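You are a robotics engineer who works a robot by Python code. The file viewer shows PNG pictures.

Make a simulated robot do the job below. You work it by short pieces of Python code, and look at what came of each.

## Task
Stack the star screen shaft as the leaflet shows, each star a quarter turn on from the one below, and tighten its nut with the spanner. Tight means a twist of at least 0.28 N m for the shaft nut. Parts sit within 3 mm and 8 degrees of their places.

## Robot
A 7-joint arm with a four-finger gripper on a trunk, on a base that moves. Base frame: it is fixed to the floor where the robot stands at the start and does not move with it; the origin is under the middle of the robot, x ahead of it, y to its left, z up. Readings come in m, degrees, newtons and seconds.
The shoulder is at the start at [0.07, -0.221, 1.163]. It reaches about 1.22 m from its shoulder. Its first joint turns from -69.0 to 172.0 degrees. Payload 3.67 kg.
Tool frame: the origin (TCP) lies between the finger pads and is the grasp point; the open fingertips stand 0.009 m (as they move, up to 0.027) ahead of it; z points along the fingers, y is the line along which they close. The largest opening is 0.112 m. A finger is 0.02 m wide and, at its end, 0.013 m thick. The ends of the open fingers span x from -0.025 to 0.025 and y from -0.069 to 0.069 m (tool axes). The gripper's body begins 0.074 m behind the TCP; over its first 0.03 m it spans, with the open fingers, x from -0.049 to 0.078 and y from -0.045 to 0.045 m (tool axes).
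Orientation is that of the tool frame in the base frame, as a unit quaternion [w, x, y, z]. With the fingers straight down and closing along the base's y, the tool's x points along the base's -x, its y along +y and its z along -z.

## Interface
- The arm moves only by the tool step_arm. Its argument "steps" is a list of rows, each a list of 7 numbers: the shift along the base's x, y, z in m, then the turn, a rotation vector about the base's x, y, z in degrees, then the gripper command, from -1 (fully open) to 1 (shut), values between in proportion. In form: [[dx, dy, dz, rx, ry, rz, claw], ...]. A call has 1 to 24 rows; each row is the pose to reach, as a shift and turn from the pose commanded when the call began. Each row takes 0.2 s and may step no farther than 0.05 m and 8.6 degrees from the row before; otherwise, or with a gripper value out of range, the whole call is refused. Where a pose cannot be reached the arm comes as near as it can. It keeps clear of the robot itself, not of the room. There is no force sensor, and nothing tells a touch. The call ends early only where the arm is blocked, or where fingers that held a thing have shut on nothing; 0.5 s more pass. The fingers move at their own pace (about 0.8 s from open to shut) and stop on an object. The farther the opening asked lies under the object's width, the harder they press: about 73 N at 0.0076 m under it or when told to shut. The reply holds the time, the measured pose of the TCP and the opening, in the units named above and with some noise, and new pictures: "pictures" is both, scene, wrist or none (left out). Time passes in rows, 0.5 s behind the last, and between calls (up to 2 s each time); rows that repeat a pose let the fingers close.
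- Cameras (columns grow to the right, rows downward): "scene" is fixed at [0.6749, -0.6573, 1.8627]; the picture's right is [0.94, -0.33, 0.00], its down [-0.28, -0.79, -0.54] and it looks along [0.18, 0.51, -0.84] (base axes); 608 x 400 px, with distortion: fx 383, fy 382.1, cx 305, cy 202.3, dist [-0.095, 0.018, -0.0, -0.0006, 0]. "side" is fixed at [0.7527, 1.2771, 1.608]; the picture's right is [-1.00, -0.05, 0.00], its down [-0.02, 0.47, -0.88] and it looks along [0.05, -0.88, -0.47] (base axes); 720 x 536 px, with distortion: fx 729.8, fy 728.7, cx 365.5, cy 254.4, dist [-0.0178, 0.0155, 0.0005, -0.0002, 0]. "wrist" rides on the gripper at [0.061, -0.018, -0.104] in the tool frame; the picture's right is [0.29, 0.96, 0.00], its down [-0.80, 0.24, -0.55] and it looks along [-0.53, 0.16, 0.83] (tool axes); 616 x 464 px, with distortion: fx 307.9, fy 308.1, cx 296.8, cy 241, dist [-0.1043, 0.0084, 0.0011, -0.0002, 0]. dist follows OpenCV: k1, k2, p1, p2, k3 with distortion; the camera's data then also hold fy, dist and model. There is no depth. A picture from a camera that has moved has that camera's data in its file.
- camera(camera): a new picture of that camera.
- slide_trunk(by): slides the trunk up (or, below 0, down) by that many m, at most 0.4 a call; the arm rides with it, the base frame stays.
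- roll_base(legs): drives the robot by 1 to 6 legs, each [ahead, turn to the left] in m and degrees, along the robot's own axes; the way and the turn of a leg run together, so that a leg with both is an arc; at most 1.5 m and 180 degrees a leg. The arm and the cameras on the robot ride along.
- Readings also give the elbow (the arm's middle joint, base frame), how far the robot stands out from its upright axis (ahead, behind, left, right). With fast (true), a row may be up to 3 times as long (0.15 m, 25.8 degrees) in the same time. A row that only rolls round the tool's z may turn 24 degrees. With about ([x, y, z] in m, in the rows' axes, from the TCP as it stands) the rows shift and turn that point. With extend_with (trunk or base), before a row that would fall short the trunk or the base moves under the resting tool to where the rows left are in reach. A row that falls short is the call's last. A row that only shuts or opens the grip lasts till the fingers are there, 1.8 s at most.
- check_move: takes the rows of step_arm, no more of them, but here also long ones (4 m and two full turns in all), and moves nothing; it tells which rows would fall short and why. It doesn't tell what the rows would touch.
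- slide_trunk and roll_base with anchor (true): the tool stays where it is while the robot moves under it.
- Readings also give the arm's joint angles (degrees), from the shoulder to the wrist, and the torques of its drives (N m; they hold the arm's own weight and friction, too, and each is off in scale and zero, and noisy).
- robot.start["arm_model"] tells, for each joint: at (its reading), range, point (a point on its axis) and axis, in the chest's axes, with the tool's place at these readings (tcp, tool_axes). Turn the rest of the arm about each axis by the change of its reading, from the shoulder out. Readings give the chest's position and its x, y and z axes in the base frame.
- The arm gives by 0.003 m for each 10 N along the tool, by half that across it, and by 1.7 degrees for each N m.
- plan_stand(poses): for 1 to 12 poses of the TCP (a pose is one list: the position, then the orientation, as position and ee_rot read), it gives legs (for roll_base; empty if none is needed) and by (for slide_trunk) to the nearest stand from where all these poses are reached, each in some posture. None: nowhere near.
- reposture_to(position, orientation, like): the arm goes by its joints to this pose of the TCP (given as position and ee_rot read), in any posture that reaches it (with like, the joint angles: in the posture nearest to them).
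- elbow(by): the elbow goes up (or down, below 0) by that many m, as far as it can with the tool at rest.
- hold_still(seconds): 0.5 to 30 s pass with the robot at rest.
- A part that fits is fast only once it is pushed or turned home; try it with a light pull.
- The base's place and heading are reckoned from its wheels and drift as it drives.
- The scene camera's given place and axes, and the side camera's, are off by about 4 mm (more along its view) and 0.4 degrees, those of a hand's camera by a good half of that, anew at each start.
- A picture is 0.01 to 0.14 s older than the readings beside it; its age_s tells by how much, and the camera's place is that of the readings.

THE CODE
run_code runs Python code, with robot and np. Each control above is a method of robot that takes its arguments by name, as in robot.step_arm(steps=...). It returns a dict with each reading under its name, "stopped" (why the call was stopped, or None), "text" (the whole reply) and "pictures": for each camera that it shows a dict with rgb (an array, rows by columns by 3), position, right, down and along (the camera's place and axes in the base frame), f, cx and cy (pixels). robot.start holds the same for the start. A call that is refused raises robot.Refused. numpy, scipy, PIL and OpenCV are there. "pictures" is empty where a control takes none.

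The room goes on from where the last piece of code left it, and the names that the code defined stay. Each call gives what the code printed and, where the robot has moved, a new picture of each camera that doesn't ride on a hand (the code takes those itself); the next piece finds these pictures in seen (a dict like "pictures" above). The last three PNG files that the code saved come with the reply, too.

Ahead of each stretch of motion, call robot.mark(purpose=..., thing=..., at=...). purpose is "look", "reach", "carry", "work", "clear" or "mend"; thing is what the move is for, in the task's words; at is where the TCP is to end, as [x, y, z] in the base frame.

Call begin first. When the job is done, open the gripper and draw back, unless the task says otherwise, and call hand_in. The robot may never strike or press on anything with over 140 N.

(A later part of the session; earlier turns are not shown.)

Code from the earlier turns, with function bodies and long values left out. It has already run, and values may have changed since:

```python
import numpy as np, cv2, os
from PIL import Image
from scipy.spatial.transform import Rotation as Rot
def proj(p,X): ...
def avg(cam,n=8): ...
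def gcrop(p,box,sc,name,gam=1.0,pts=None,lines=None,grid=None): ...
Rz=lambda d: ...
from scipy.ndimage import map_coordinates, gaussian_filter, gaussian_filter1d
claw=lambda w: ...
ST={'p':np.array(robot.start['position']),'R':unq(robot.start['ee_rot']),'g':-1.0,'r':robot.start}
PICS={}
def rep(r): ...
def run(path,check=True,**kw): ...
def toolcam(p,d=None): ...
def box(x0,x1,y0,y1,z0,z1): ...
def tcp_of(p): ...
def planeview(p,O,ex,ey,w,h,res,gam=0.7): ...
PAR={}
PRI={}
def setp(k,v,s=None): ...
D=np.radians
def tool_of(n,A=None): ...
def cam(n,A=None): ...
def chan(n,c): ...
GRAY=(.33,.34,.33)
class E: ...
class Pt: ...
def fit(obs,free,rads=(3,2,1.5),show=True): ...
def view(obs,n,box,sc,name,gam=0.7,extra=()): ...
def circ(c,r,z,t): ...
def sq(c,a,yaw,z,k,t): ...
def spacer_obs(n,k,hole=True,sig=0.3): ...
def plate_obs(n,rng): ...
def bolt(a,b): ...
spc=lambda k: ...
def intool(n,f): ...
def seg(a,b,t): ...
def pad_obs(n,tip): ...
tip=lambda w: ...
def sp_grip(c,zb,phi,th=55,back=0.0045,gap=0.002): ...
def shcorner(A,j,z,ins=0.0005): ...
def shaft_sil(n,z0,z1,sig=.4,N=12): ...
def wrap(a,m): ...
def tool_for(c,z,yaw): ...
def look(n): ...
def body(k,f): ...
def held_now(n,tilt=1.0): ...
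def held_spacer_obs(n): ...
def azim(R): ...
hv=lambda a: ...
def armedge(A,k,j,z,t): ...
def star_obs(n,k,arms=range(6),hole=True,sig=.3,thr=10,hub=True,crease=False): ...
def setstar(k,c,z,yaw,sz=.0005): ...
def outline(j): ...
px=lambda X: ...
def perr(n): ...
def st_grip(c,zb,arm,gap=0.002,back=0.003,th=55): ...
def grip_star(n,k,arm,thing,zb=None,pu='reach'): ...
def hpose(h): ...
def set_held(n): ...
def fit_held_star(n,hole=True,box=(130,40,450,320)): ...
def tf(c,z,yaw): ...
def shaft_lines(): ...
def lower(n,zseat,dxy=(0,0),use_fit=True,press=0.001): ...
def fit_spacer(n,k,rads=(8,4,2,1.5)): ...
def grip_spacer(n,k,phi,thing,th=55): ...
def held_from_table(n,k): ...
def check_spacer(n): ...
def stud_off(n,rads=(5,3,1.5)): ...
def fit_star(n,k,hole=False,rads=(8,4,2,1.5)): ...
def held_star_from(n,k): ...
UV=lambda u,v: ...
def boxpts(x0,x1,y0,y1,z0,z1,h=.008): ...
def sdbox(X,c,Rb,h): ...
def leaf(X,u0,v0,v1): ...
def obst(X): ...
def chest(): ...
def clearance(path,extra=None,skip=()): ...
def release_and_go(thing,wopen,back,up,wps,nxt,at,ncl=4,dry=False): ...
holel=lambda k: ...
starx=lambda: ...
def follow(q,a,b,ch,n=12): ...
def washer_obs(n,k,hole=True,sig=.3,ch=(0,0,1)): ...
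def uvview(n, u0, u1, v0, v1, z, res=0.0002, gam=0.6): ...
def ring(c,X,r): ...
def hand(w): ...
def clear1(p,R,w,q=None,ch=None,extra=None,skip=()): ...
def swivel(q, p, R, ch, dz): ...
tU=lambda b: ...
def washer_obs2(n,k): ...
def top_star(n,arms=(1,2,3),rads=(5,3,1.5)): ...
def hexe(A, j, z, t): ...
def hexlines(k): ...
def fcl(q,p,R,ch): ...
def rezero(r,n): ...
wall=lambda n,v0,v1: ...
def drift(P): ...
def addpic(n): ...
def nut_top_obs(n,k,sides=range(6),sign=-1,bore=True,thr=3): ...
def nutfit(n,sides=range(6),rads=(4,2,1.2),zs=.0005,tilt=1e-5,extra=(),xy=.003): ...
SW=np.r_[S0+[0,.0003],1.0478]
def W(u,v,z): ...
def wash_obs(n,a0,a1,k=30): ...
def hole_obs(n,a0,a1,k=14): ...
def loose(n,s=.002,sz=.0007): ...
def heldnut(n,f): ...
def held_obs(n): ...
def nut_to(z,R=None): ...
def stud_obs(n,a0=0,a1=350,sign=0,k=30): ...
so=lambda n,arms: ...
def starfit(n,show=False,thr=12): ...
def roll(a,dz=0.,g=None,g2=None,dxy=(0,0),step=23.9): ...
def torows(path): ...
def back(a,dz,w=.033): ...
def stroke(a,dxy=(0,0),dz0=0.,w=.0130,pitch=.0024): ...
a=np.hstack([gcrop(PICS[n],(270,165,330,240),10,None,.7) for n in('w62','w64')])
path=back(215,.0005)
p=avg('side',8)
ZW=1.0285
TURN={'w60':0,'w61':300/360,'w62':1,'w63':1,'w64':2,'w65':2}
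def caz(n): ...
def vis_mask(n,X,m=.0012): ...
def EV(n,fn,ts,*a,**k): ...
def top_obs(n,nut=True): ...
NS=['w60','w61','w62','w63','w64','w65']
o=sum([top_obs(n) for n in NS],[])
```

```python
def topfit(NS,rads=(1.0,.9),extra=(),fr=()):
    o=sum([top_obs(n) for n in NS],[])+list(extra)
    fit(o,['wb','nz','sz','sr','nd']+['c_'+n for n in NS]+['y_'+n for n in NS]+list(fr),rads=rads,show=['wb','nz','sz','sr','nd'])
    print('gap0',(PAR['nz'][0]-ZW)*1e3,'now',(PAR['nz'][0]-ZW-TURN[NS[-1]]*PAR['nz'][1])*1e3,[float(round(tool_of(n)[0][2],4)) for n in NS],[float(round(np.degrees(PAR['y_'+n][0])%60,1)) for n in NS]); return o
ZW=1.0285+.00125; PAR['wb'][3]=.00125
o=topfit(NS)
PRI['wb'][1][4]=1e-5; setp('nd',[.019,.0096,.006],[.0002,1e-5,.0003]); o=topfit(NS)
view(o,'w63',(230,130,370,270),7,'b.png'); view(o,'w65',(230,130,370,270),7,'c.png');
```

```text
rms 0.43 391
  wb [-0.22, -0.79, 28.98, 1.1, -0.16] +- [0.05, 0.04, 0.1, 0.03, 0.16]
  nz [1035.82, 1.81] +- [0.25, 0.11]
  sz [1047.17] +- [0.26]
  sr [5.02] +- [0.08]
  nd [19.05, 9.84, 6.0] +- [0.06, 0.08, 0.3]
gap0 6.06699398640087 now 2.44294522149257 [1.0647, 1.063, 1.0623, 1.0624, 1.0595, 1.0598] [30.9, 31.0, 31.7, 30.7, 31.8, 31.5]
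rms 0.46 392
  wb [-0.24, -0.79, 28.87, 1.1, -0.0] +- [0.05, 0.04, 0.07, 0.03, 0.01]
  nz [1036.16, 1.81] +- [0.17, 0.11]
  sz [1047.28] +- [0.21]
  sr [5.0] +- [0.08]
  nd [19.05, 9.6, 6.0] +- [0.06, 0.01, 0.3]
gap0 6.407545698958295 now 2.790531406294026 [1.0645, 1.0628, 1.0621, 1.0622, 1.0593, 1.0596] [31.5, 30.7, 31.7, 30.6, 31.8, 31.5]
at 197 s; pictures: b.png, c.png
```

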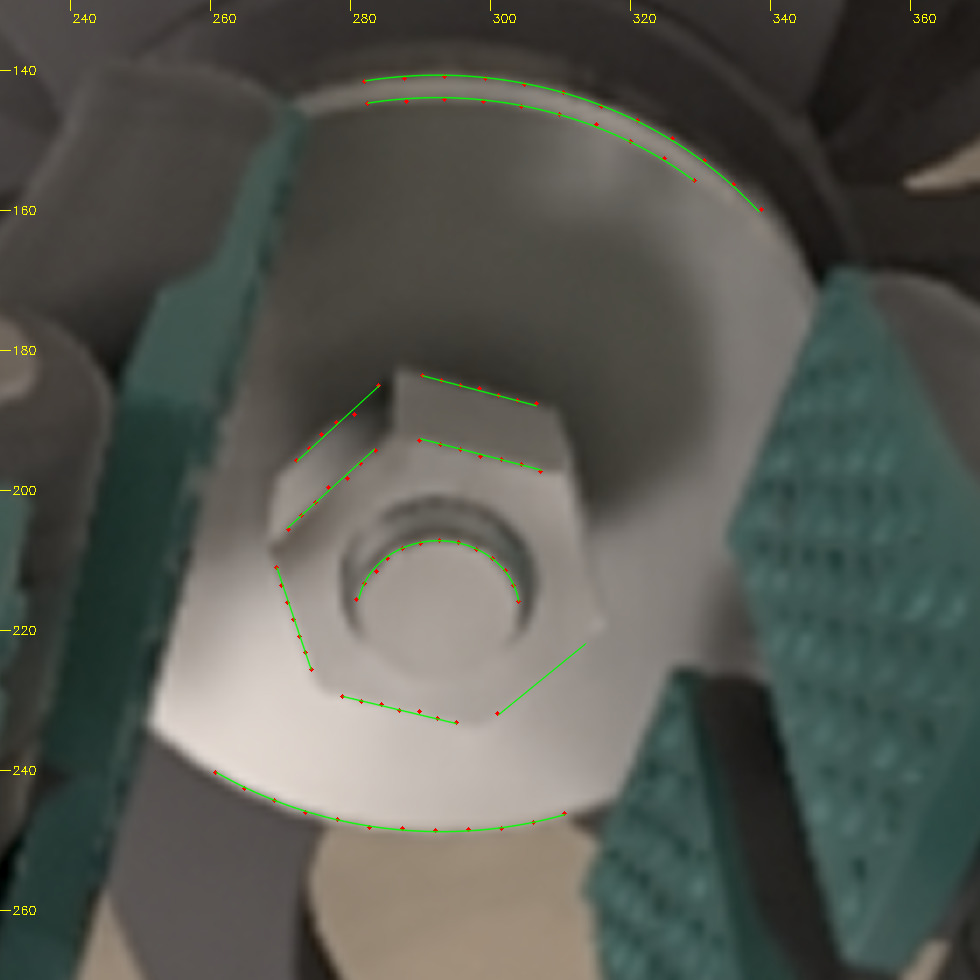

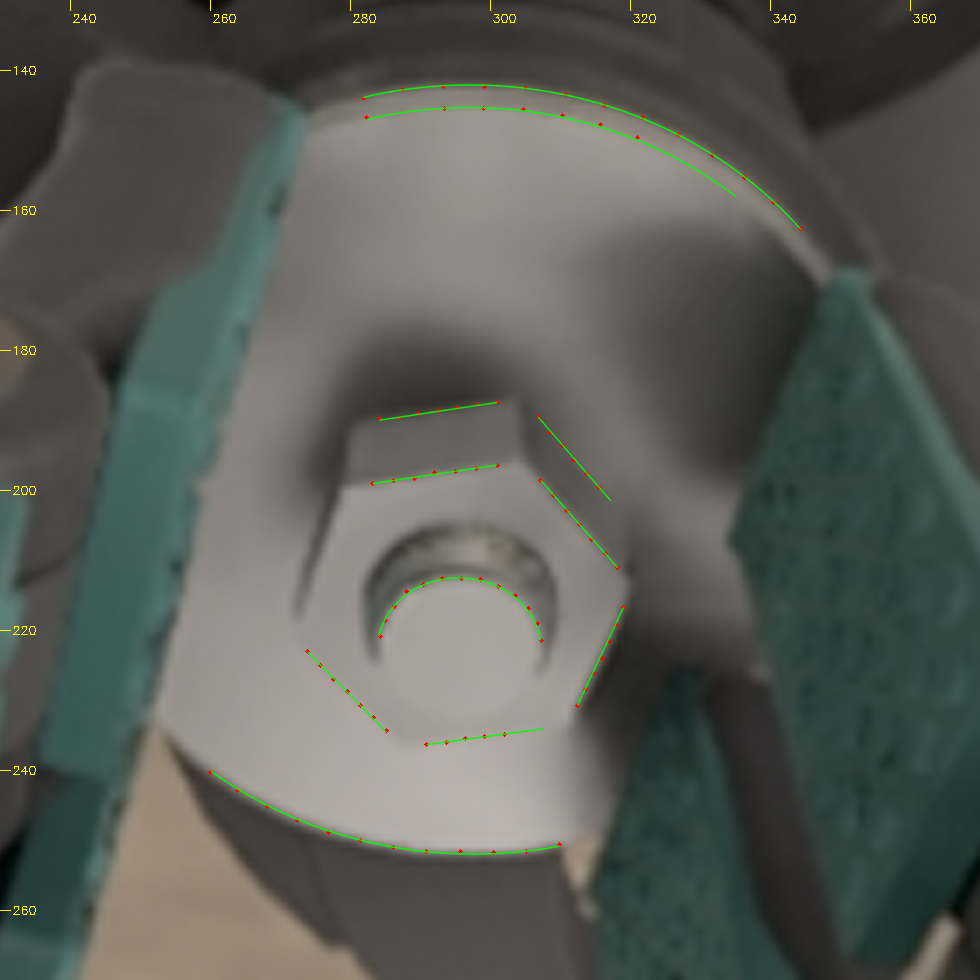

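```python
def seq(*fs):
    """chain path makers without moving"""
    sv=(ST['p'],ST['R'],ST['g']); out=[]
    for f in fs: out+=f(); ST['p'],ST['R'],ST['g']=out[-1]
    ST['p'],ST['R'],ST['g']=sv; return out
print(azim(ST['R']))
path=seq(lambda:roll(-146.2,.0008,dxy=(.0002,0)),lambda:stroke(335,w=.0153,pitch=.0018)); print(len(path))
r=run(path); look('w66'); o=starfit('w66'); TURN['w66']=2+335/360
def nutyaw(n,show=True):
    d=PAR['c_'+n].copy(); addpic(n); loose(n,.003,.0008); PAR['c_'+n]=d
    o=top_obs(n); fit(o,['c_'+n,'y_'+n],rads=(2,1.2,1),show=False); y=np.degrees(PAR['y_'+n][0]); lag=wrap(y-azim(tool_of(n)[1])-30,60)
    print(n,'nut turned',round(30.5-y,1),'lag',round(lag,1)); 
    if show: view(o,n,(250,150,350,260),8,'b.png')
    return lag
nutyaw('w66')
```

```text
-85.03676561608313
24
t 202.5 stop None p [0.8884, -0.015, 1.0561] err mm [-0.  -1.2 -3.6] deg [ 0.13  0.44 -0.38] w 0.0166 
  q [166.2, 12.0, 19.8, 138.3, -27.6, -35.8, 145.8] tq [27.04, 0.4, 3.05, -12.51, -0.68, 0.22, -0.11] chest [0.4006, 0.0236, 1.1624]
cam-derived err [-0.1  0.  -1.2] [ 0.15  0.5  -0.38]
TCP - stud axis mm [ 0.69 -0.58] z 1.0566 perr [ 1.01  0.71 -3.15]
w66 nut turned 1048.1 lag 6.4
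at 203 s; pictures: scene, side, a.png, b.png
```

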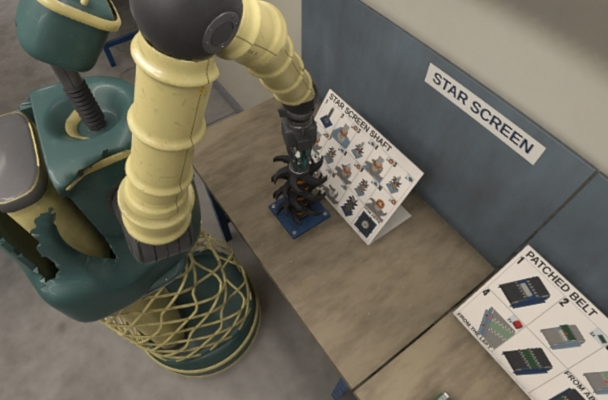

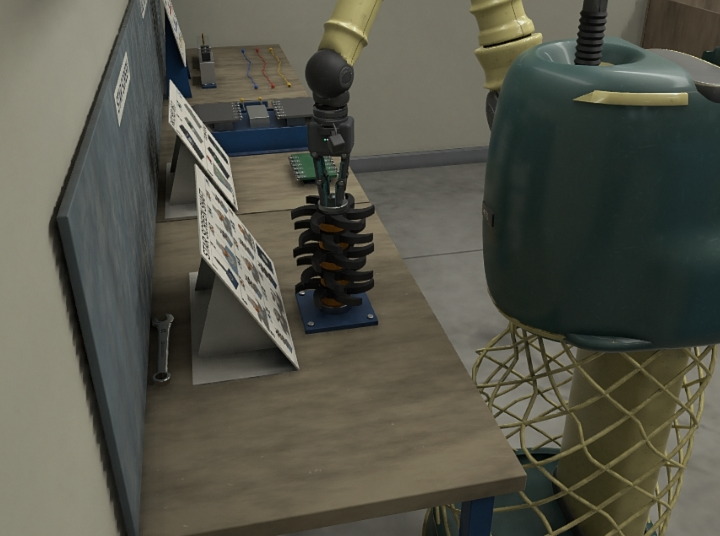

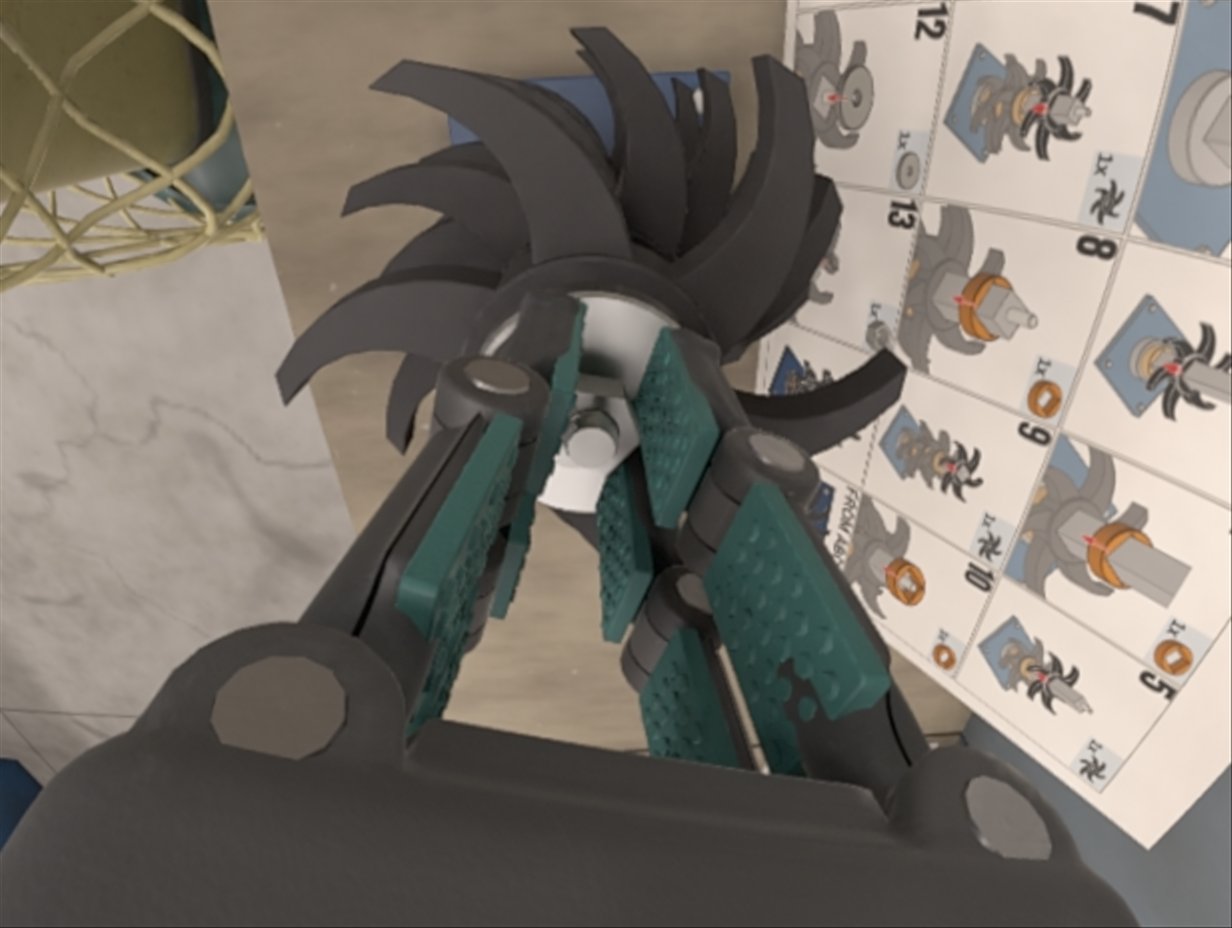

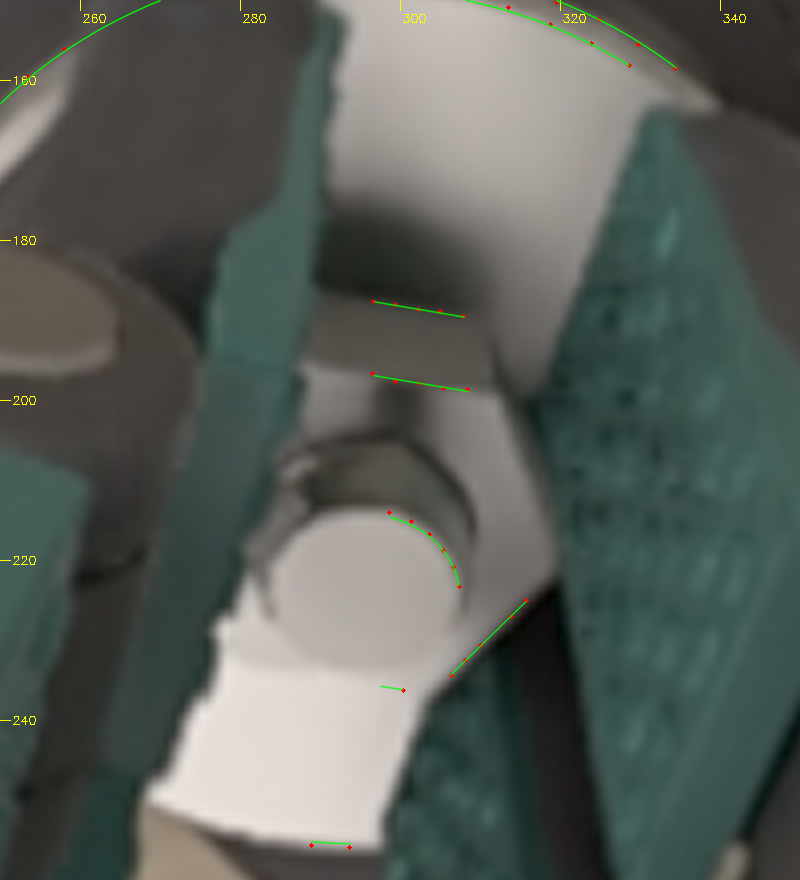

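```python
path=back(246,0.0); r=run(path); look('w67'); o=starfit('w67'); TURN['w66']=TURN['w67']=1048/360; nutyaw('w67')
NS=['w60','w61','w62','w63','w64','w65','w66','w67']; o=topfit(NS); view(o,'w67',(230,130,370,270),7,'b.png');
```

```text
t 205.8 stop None p [0.8877, -0.0149, 1.0585] err mm [-0.7 -1.1 -1.2] deg [-0.1  -0.34 -0.07] w 0.033 
  q [136.1, 46.5, 57.7, 138.6, -66.8, -71.3, -61.3] tq [33.1, -6.12, 11.96, -6.78, 0.09, 0.15, 0.18] chest [0.4005, 0.0239, 1.1622]
cam-derived err [ 0.  -0.   0.5] [ 0.01 -0.29  0.12]
TCP - stud axis mm [-0.03  0.22] z 1.0594 perr [ 0.29  1.51 -0.31]
w67 nut turned 1047.5 lag 0.6
rms 0.5 522
  wb [-0.22, -0.81, 28.95, 1.09, -0.0] +- [0.04, 0.03, 0.06, 0.03, 0.01]
  nz [1036.14, 1.78] +- [0.12, 0.06]
  sz [1047.23] +- [0.18]
  sr [5.01] +- [0.06]
  nd [19.1, 9.6, 6.0] +- [0.05, 0.01, 0.3]
gap0 6.385360778501159 now 1.1993451296916056 [1.0648, 1.0631, 1.0624, 1.0625, 1.0596, 1.06, 1.0573, 1.0593] [31.3, 30.6, 31.6, 30.6, 31.9, 31.4, 2.9, 3.2]
at 206 s; pictures: scene, side, a.png, b.png
```

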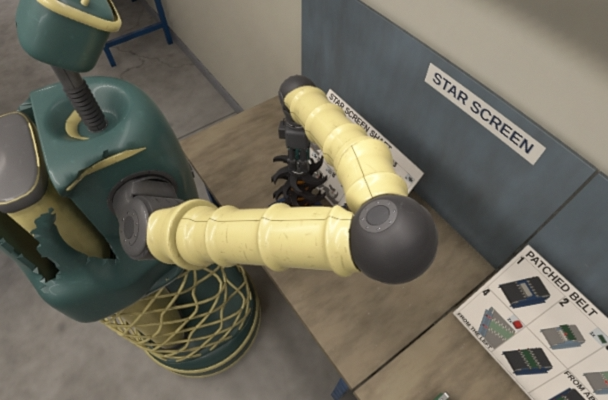

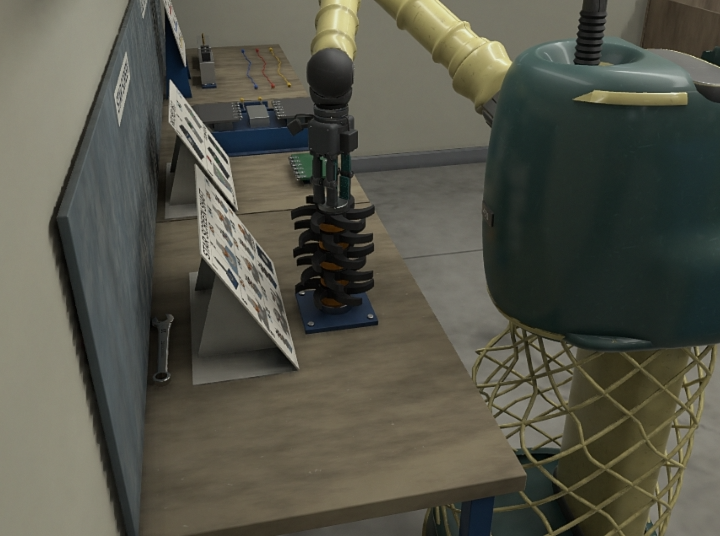

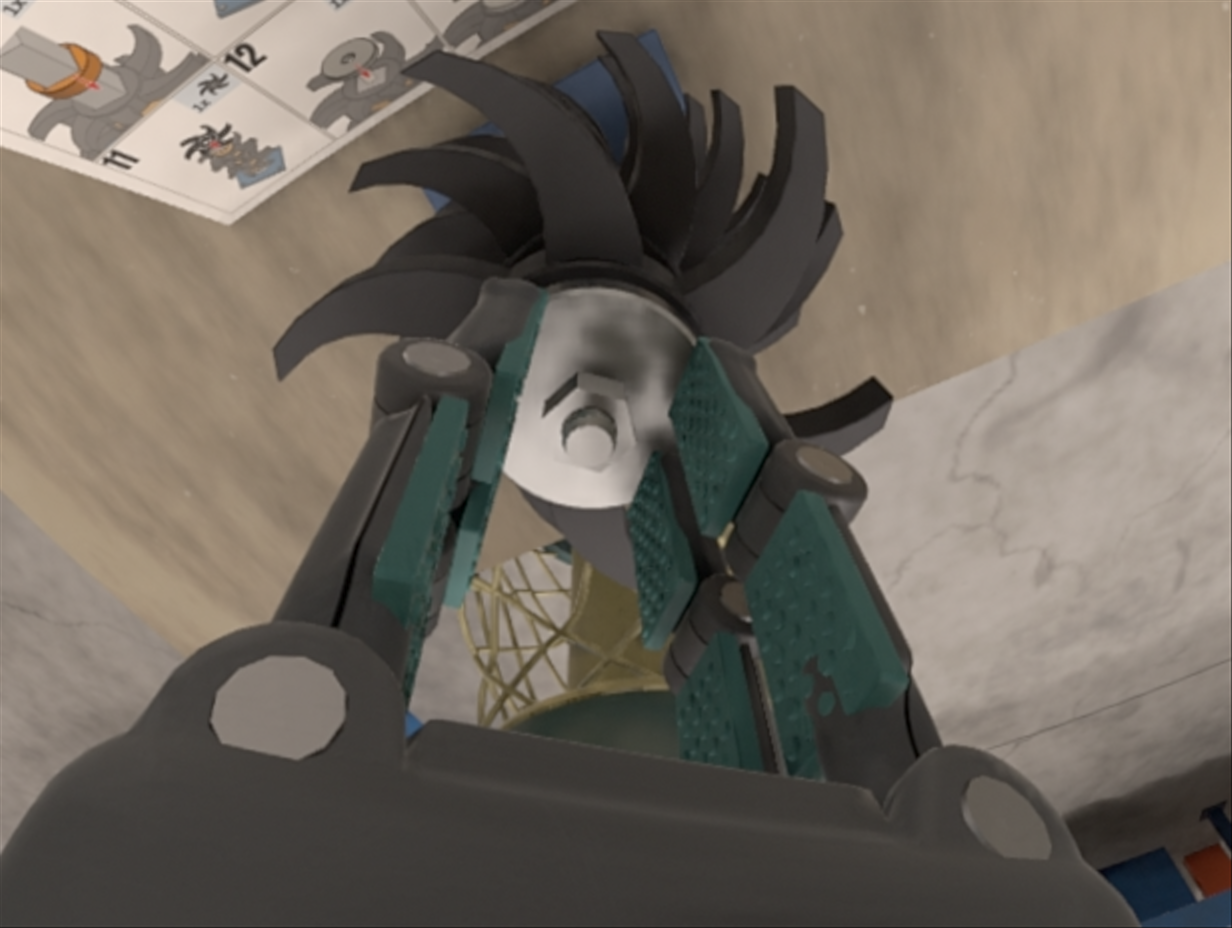

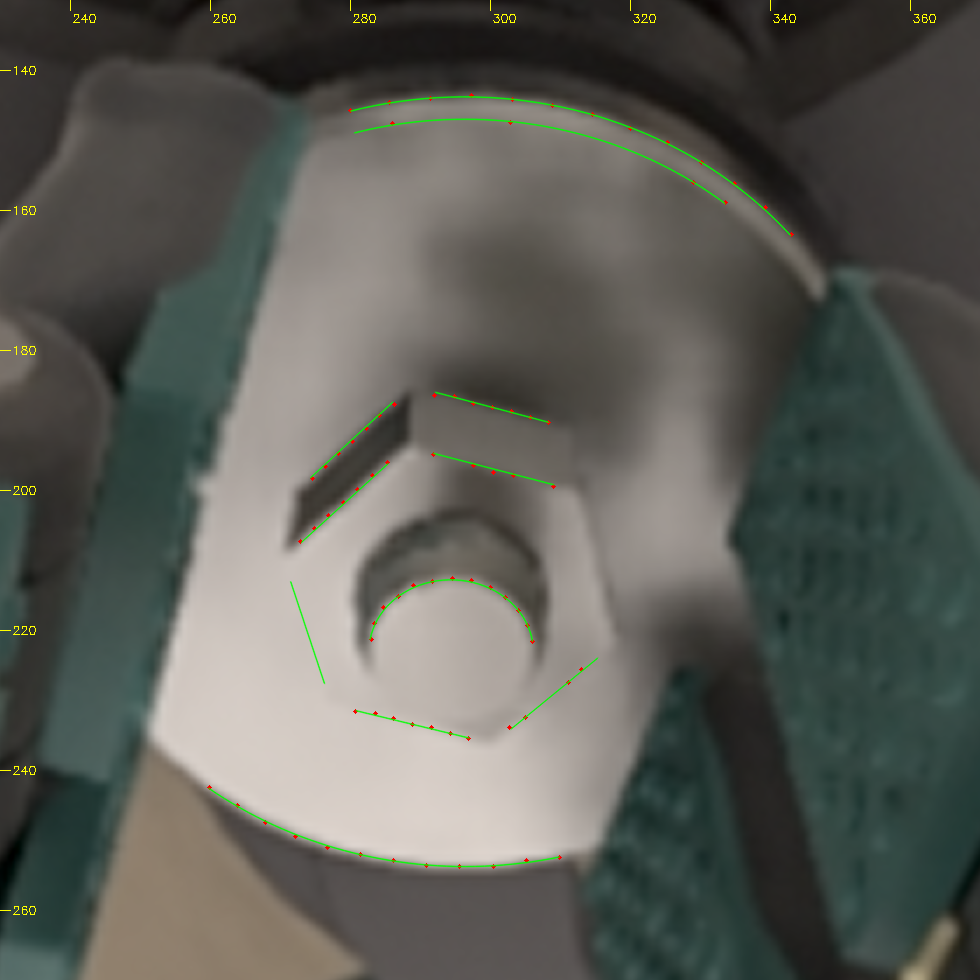

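```python
import io,contextlib
CNT=dict(n=67,tot=1047.5,lag=.6)
def probe(path,a):
    with contextlib.redirect_stdout(io.StringIO()):
        r=run(path); CNT['n']+=1; n='w%d'%CNT['n']; look(n); starfit(n); TURN[n]=(CNT['tot']+a-3)/360; lag=nutyaw(n)
    tot=30.5-np.degrees(PAR['y_'+n][0]); TURN[n]=tot/360; dl=lag-CNT['lag']; CNT.update(tot=tot,lag=lag); e,eR=perr(n)
    print(n,'tot %.1f lag %.1f w %.4f tq7 %.2f q7 %.0f yawerr %.2f'%(tot,lag,r['gripper_width'],r['joint torques'][6],r['joint angles'][6],np.degrees(Rot.from_matrix(eR).as_rotvec()[2])),'perr',(e*1e3).round(1),'z %.4f'%tool_of(n)[0][2])
    return dl>3.5 or lag>9 or r['joint torques'][6]>.33
stop=probe(stroke(38,dz0=.0006,w=.0153,pitch=.00175),38)
if not stop: stop=probe(roll(88,-.0003),88)
```

```text
w68 tot 1073.0 lag 13.5 w 0.0164 tq7 0.10 q7 -25 yawerr -0.07 perr [-0.   2.8 -2.3] z 1.0578
at 207 s; pictures: scene, side, a.png, b.png
```

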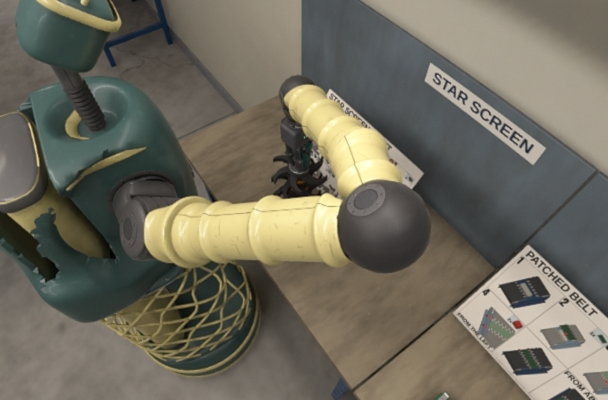

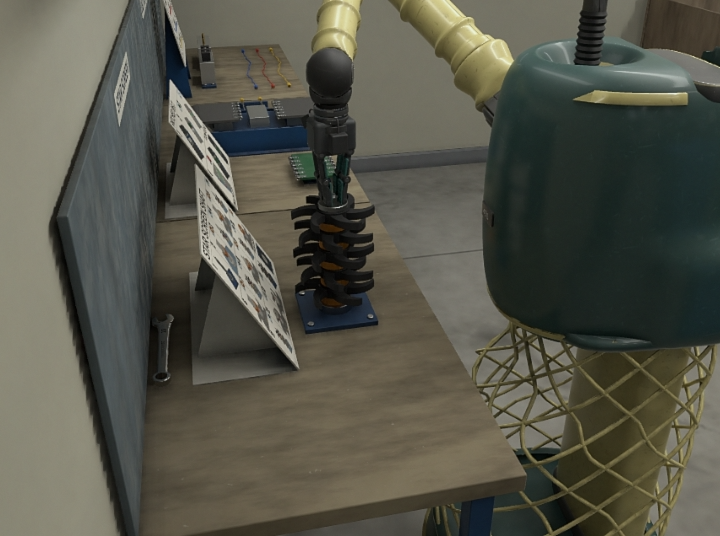

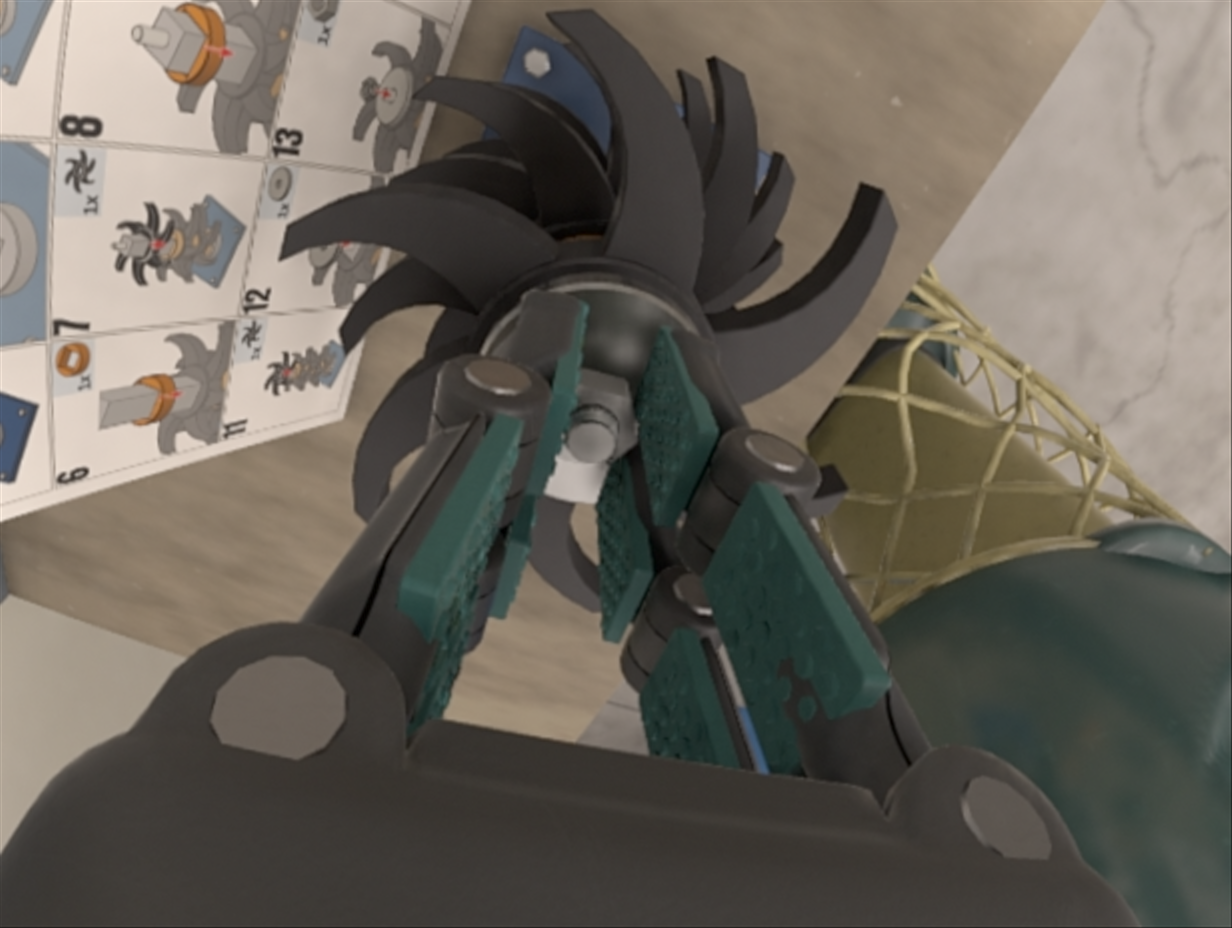

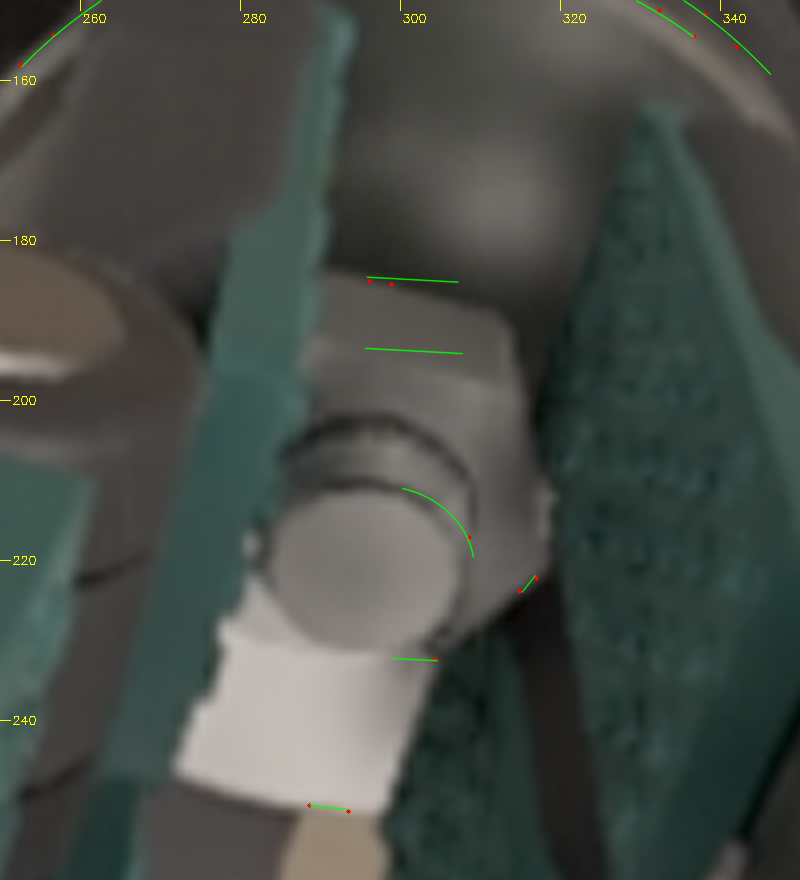

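```python
def heldlag(n,name='b.png'):
    c=cam(n); P,R=tool_of(n); I=PICS[n]['f32'].astype(np.float32); I=np.sqrt(I+4)*16
    G=[(cv2.Sobel(I[...,k],cv2.CV_32F,1,0,ksize=3)/8,cv2.Sobel(I[...,k],cv2.CV_32F,0,1,ksize=3)/8) for k in (0,1)]
    ED=[(4,0,.1,.85),(4,.0096,.1,.85),(2,.0096,.1,.9),(3,.0096,.35,.9),(1,.0096,.05,.3)]
    X0=[hexe(PAR,j,z,np.linspace(a,b,12)) for j,z,a,b in ED]
    def lines(x): return [proj(c,(X@Rz(90+x[2]).T*[1,-1,-1]+[.0005,x[0]*1e-3,x[1]*1e-3])@R.T+P) for X in X0]
    def sc(x):
        s=0
        for u,e in zip(lines(x),ED):
            t=u[-1]-u[0]; nn=np.array([-t[1],t[0]])/np.linalg.norm(t)
            for gx,gy in G: s+=(e[3]-e[2])*np.sqrt(np.abs(map_coordinates(gx,[u[:,1],u[:,0]],order=1)*nn[0]+map_coordinates(gy,[u[:,1],u[:,0]],order=1)*nn[1])+1).mean()
        return -s
    from scipy.optimize import minimize
    st=sorted([(sc([0,z,a]),z,a) for z in np.arange(24,31.1,.7) for a in range(-3,25,3)])[:3]
    b=min((minimize(sc,[0,z,a],method='Nelder-Mead',options=dict(initial_simplex=np.array([0,z,a])+np.r_[np.zeros((1,3)),np.diag([.2,.4,2])],xatol=.02,fatol=1e-4)) for _,z,a in st),key=lambda r:r.fun)
    return b.x,gcrop(PICS[n],(270,170,330,245),5,name,.7,lines=lines(b.x))
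ims=[]
for n in ('w60','w61','w62','w64','w66','w68'): x,im=heldlag(n); print(n,x.round(2)); ims.append(im)
Image.fromarray(np.vstack([np.hstack(ims[:3]),np.hstack(ims[3:])])).save('b.png'); starfit('w68');
```

```text
w60 [ 0.15 28.14 -0.33]
w61 [-0.2  27.16  0.2 ]
w62 [-0.02 27.34 -0.59]
w64 [ 0.38 26.84  1.56]
w66 [-0.24 25.19  5.54]
w68 [ 0.21 27.97  0.93]
TCP - stud axis mm [-0.45  1.25] z 1.0589 perr [-0.13  2.54 -1.21]
at 207 s; pictures: b.png
```

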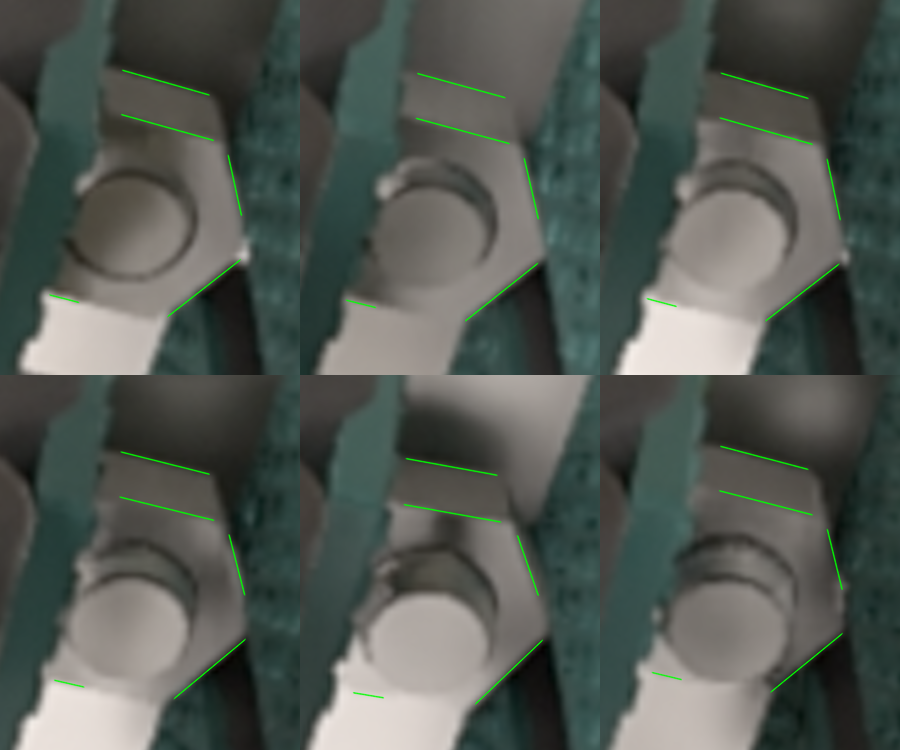

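```python
CNT.update(tot=1085.2,lag=.9); TURN['w68']=1085.2/360; PAR.pop('y_w68'); IMS=[]
def probe(path,a):
    with contextlib.redirect_stdout(io.StringIO()):
        r=run(path); CNT['n']+=1; n='w%d'%CNT['n']; look(n); starfit(n); x,im=heldlag(n); lag=x[2]; IMS.append(im)
    dl=lag-CNT['lag']; tot=CNT['tot']+a-dl; TURN[n]=tot/360; CNT.update(tot=tot,lag=lag); e,eR=perr(n)
    print(n,'tot %.1f lag %.1f w %.4f tq7 %.2f q7 %.0f yawerr %.2f'%(tot,lag,r['gripper_width'],r['joint torques'][6],r['joint angles'][6],np.degrees(Rot.from_matrix(eR).as_rotvec()[2])),'perr',(e*1e3).round(1),'z %.4f'%tool_of(n)[0][2],'t',r['clock'])
    return dl>4 or lag>9 or r['joint torques'][6]>.33
stop=probe(roll(88,-.0002),88); k=0
while not stop and k<9: stop=probe(roll(16,-.00005),16); k+=1
Image.fromarray(np.hstack(IMS[-4:])).save('b.png')
```

```text
w69 tot 1171.2 lag 2.9 w 0.0164 tq7 0.01 q7 56 yawerr 0.00 perr [ 0.8  2.7 -2.1] z 1.0578 t 208.6
w70 tot 1186.5 lag 3.6 w 0.0164 tq7 -0.21 q7 70 yawerr 0.09 perr [ 1.7  2.7 -3.4] z 1.0564 t 209.2
w71 tot 1201.8 lag 4.3 w 0.0164 tq7 0.13 q7 84 yawerr 0.18 perr [ 1.1  2.2 -2. ] z 1.0579 t 209.8
w72 tot 1211.5 lag 10.6 w 0.0164 tq7 0.10 q7 97 yawerr 0.36 perr [ 1.5  2.1 -2.6] z 1.0572 t 210.4
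at 210 s; pictures: scene, side, a.png, b.png
```

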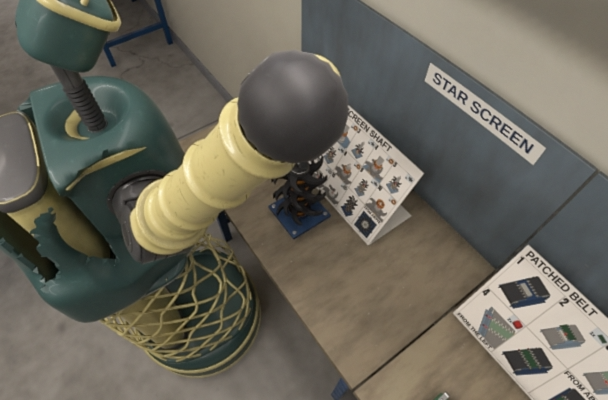

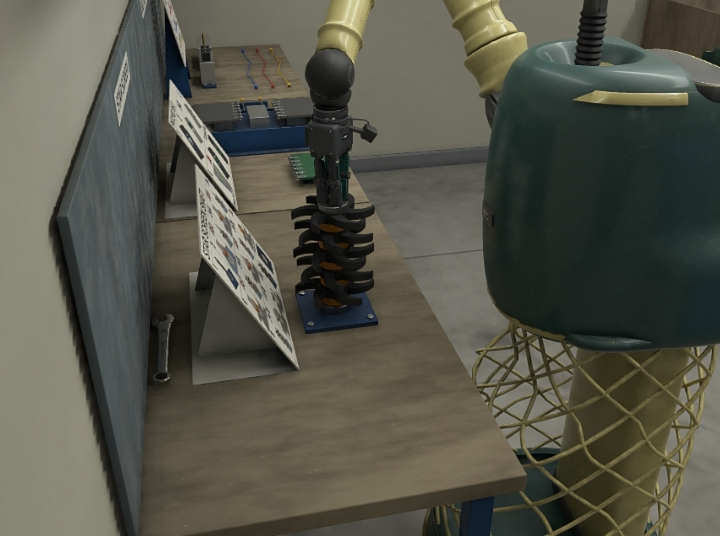

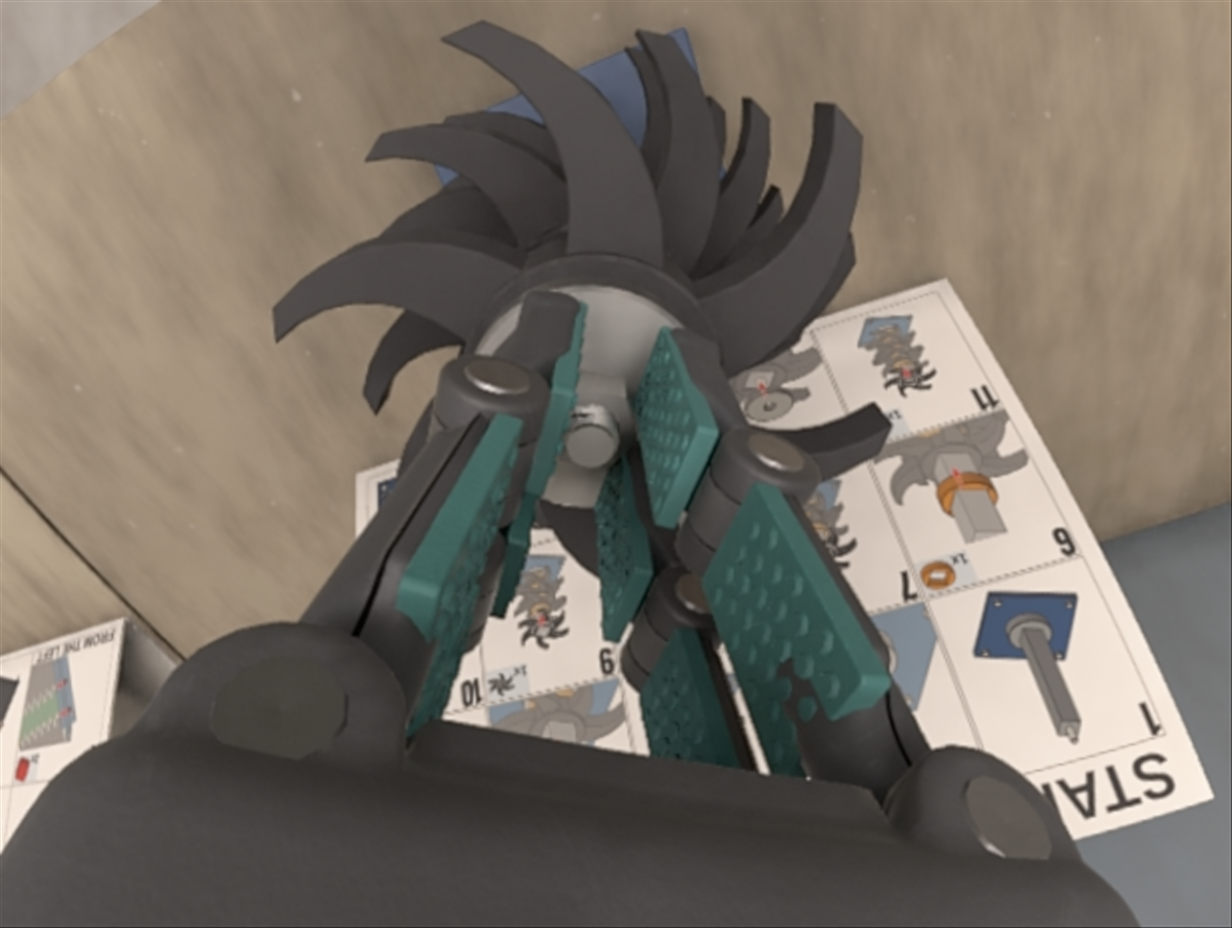

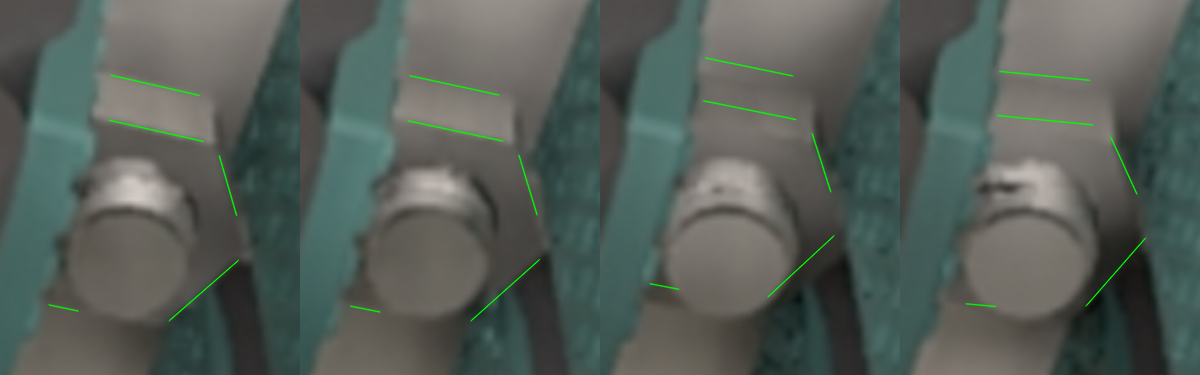

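```python
def enh(n,box=(275,175,325,242),sc=8):
    a=gcrop(PICS[n],box,sc,None,1).astype(np.float32); lo,hi=np.percentile(a,[1,99]); return (255*np.clip((a-lo)/(hi-lo),0,1)**.7).astype(np.uint8)
Image.fromarray(np.hstack([enh(n) for n in('w70','w71','w72')])).save('b.png')
print(robot.camera(camera='wrist')['text'])
```

```text
taken
at 210 s; pictures: b.png
```

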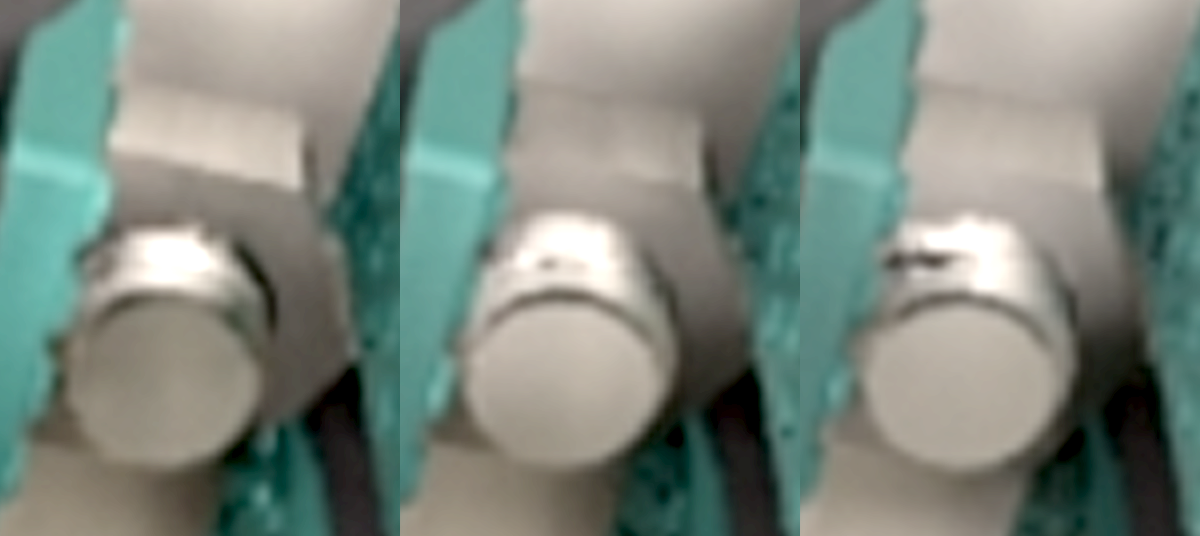

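```python
def corner(n):
    I=np.log(PICS[n]['f32'][...,0].astype(float)+5); xs=np.arange(302,315.5,.1); v=np.mean([map_coordinates(I,[np.full(len(xs),y),xs+(y-194)*.02],order=3) for y in np.arange(191.5,196.1,.5)],0); g=np.abs(v[10:]-v[:-10]); return xs[5:-5][g.argmax()],g.max()
print([np.round(corner(n),2).tolist() for n in('w66','w68','w69','w70','w71','w72')])
CNT.update(tot=1218.5,lag=3.6,cx=corner('w72')[0]); TURN['w71']=1202.5/360; TURN['w72']=1218.5/360; IMS=[enh('w72',sc=6)]
def probe(path,a):
    with contextlib.redirect_stdout(io.StringIO()):
        r=run(path); CNT['n']+=1; n='w%d'%CNT['n']; look(n); starfit(n); IMS.append(enh(n,sc=6))
    cx,g=corner(n); dl=(CNT['cx']-cx)/.40; lag=CNT['lag']+dl; tot=CNT['tot']+a-dl; TURN[n]=tot/360; CNT.update(tot=tot,lag=lag,cx=cx); e,eR=perr(n)
    print(n,'tot %.1f lag %.1f (%.2f) w %.4f tq7 %.2f q7 %.0f yawerr %.2f'%(tot,lag,g,r['gripper_width'],r['joint torques'][6],r['joint angles'][6],np.degrees(Rot.from_matrix(eR).as_rotvec()[2])),'perr',(e*1e3).round(1),'z %.4f'%tool_of(n)[0][2],'t',r['clock'])
    return abs(dl)>3 or lag>8 or r['joint torques'][6]>.3 or r['gripper_width']>.0167
stop=False;k=0
while not stop and k<5: stop=probe(roll(15,0,dxy=(-.0003,-.0002) if k<2 else (0,0)),15); k+=1
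Image.fromarray(np.hstack(IMS[-4:])).save('b.png')
```

```text
[[312.7, 0.22], [314.4, 0.6], [312.6, 0.39], [312.6, 0.4], [312.6, 0.43], [312.7, 0.38]]
w73 tot 1233.0 lag 4.1 (0.30) w 0.0164 tq7 -0.17 q7 108 yawerr 0.08 perr [ 2.2  1.9 -2.9] z 1.0569 t 211.0
w74 tot 1247.5 lag 4.6 (0.26) w 0.0164 tq7 0.05 q7 120 yawerr 0.08 perr [ 1.5  2.  -1.8] z 1.0580 t 211.7
w75 tot 1262.8 lag 4.4 (0.25) w 0.0164 tq7 0.04 q7 129 yawerr 0.45 perr [ 2.   1.2 -3.3] z 1.0565 t 212.3
w76 tot 1278.0 lag 4.1 (0.48) w 0.0164 tq7 0.06 q7 140 yawerr 0.22 perr [ 1.4  1.8 -1.9] z 1.0579 t 213.0
w77 tot 1294.5 lag 2.6 (0.36) w 0.0164 tq7 0.12 q7 150 yawerr 0.16 perr [ 1.   1.5 -2.3] z 1.0575 t 213.5
at 214 s; pictures: scene, side, a.png, b.png
```

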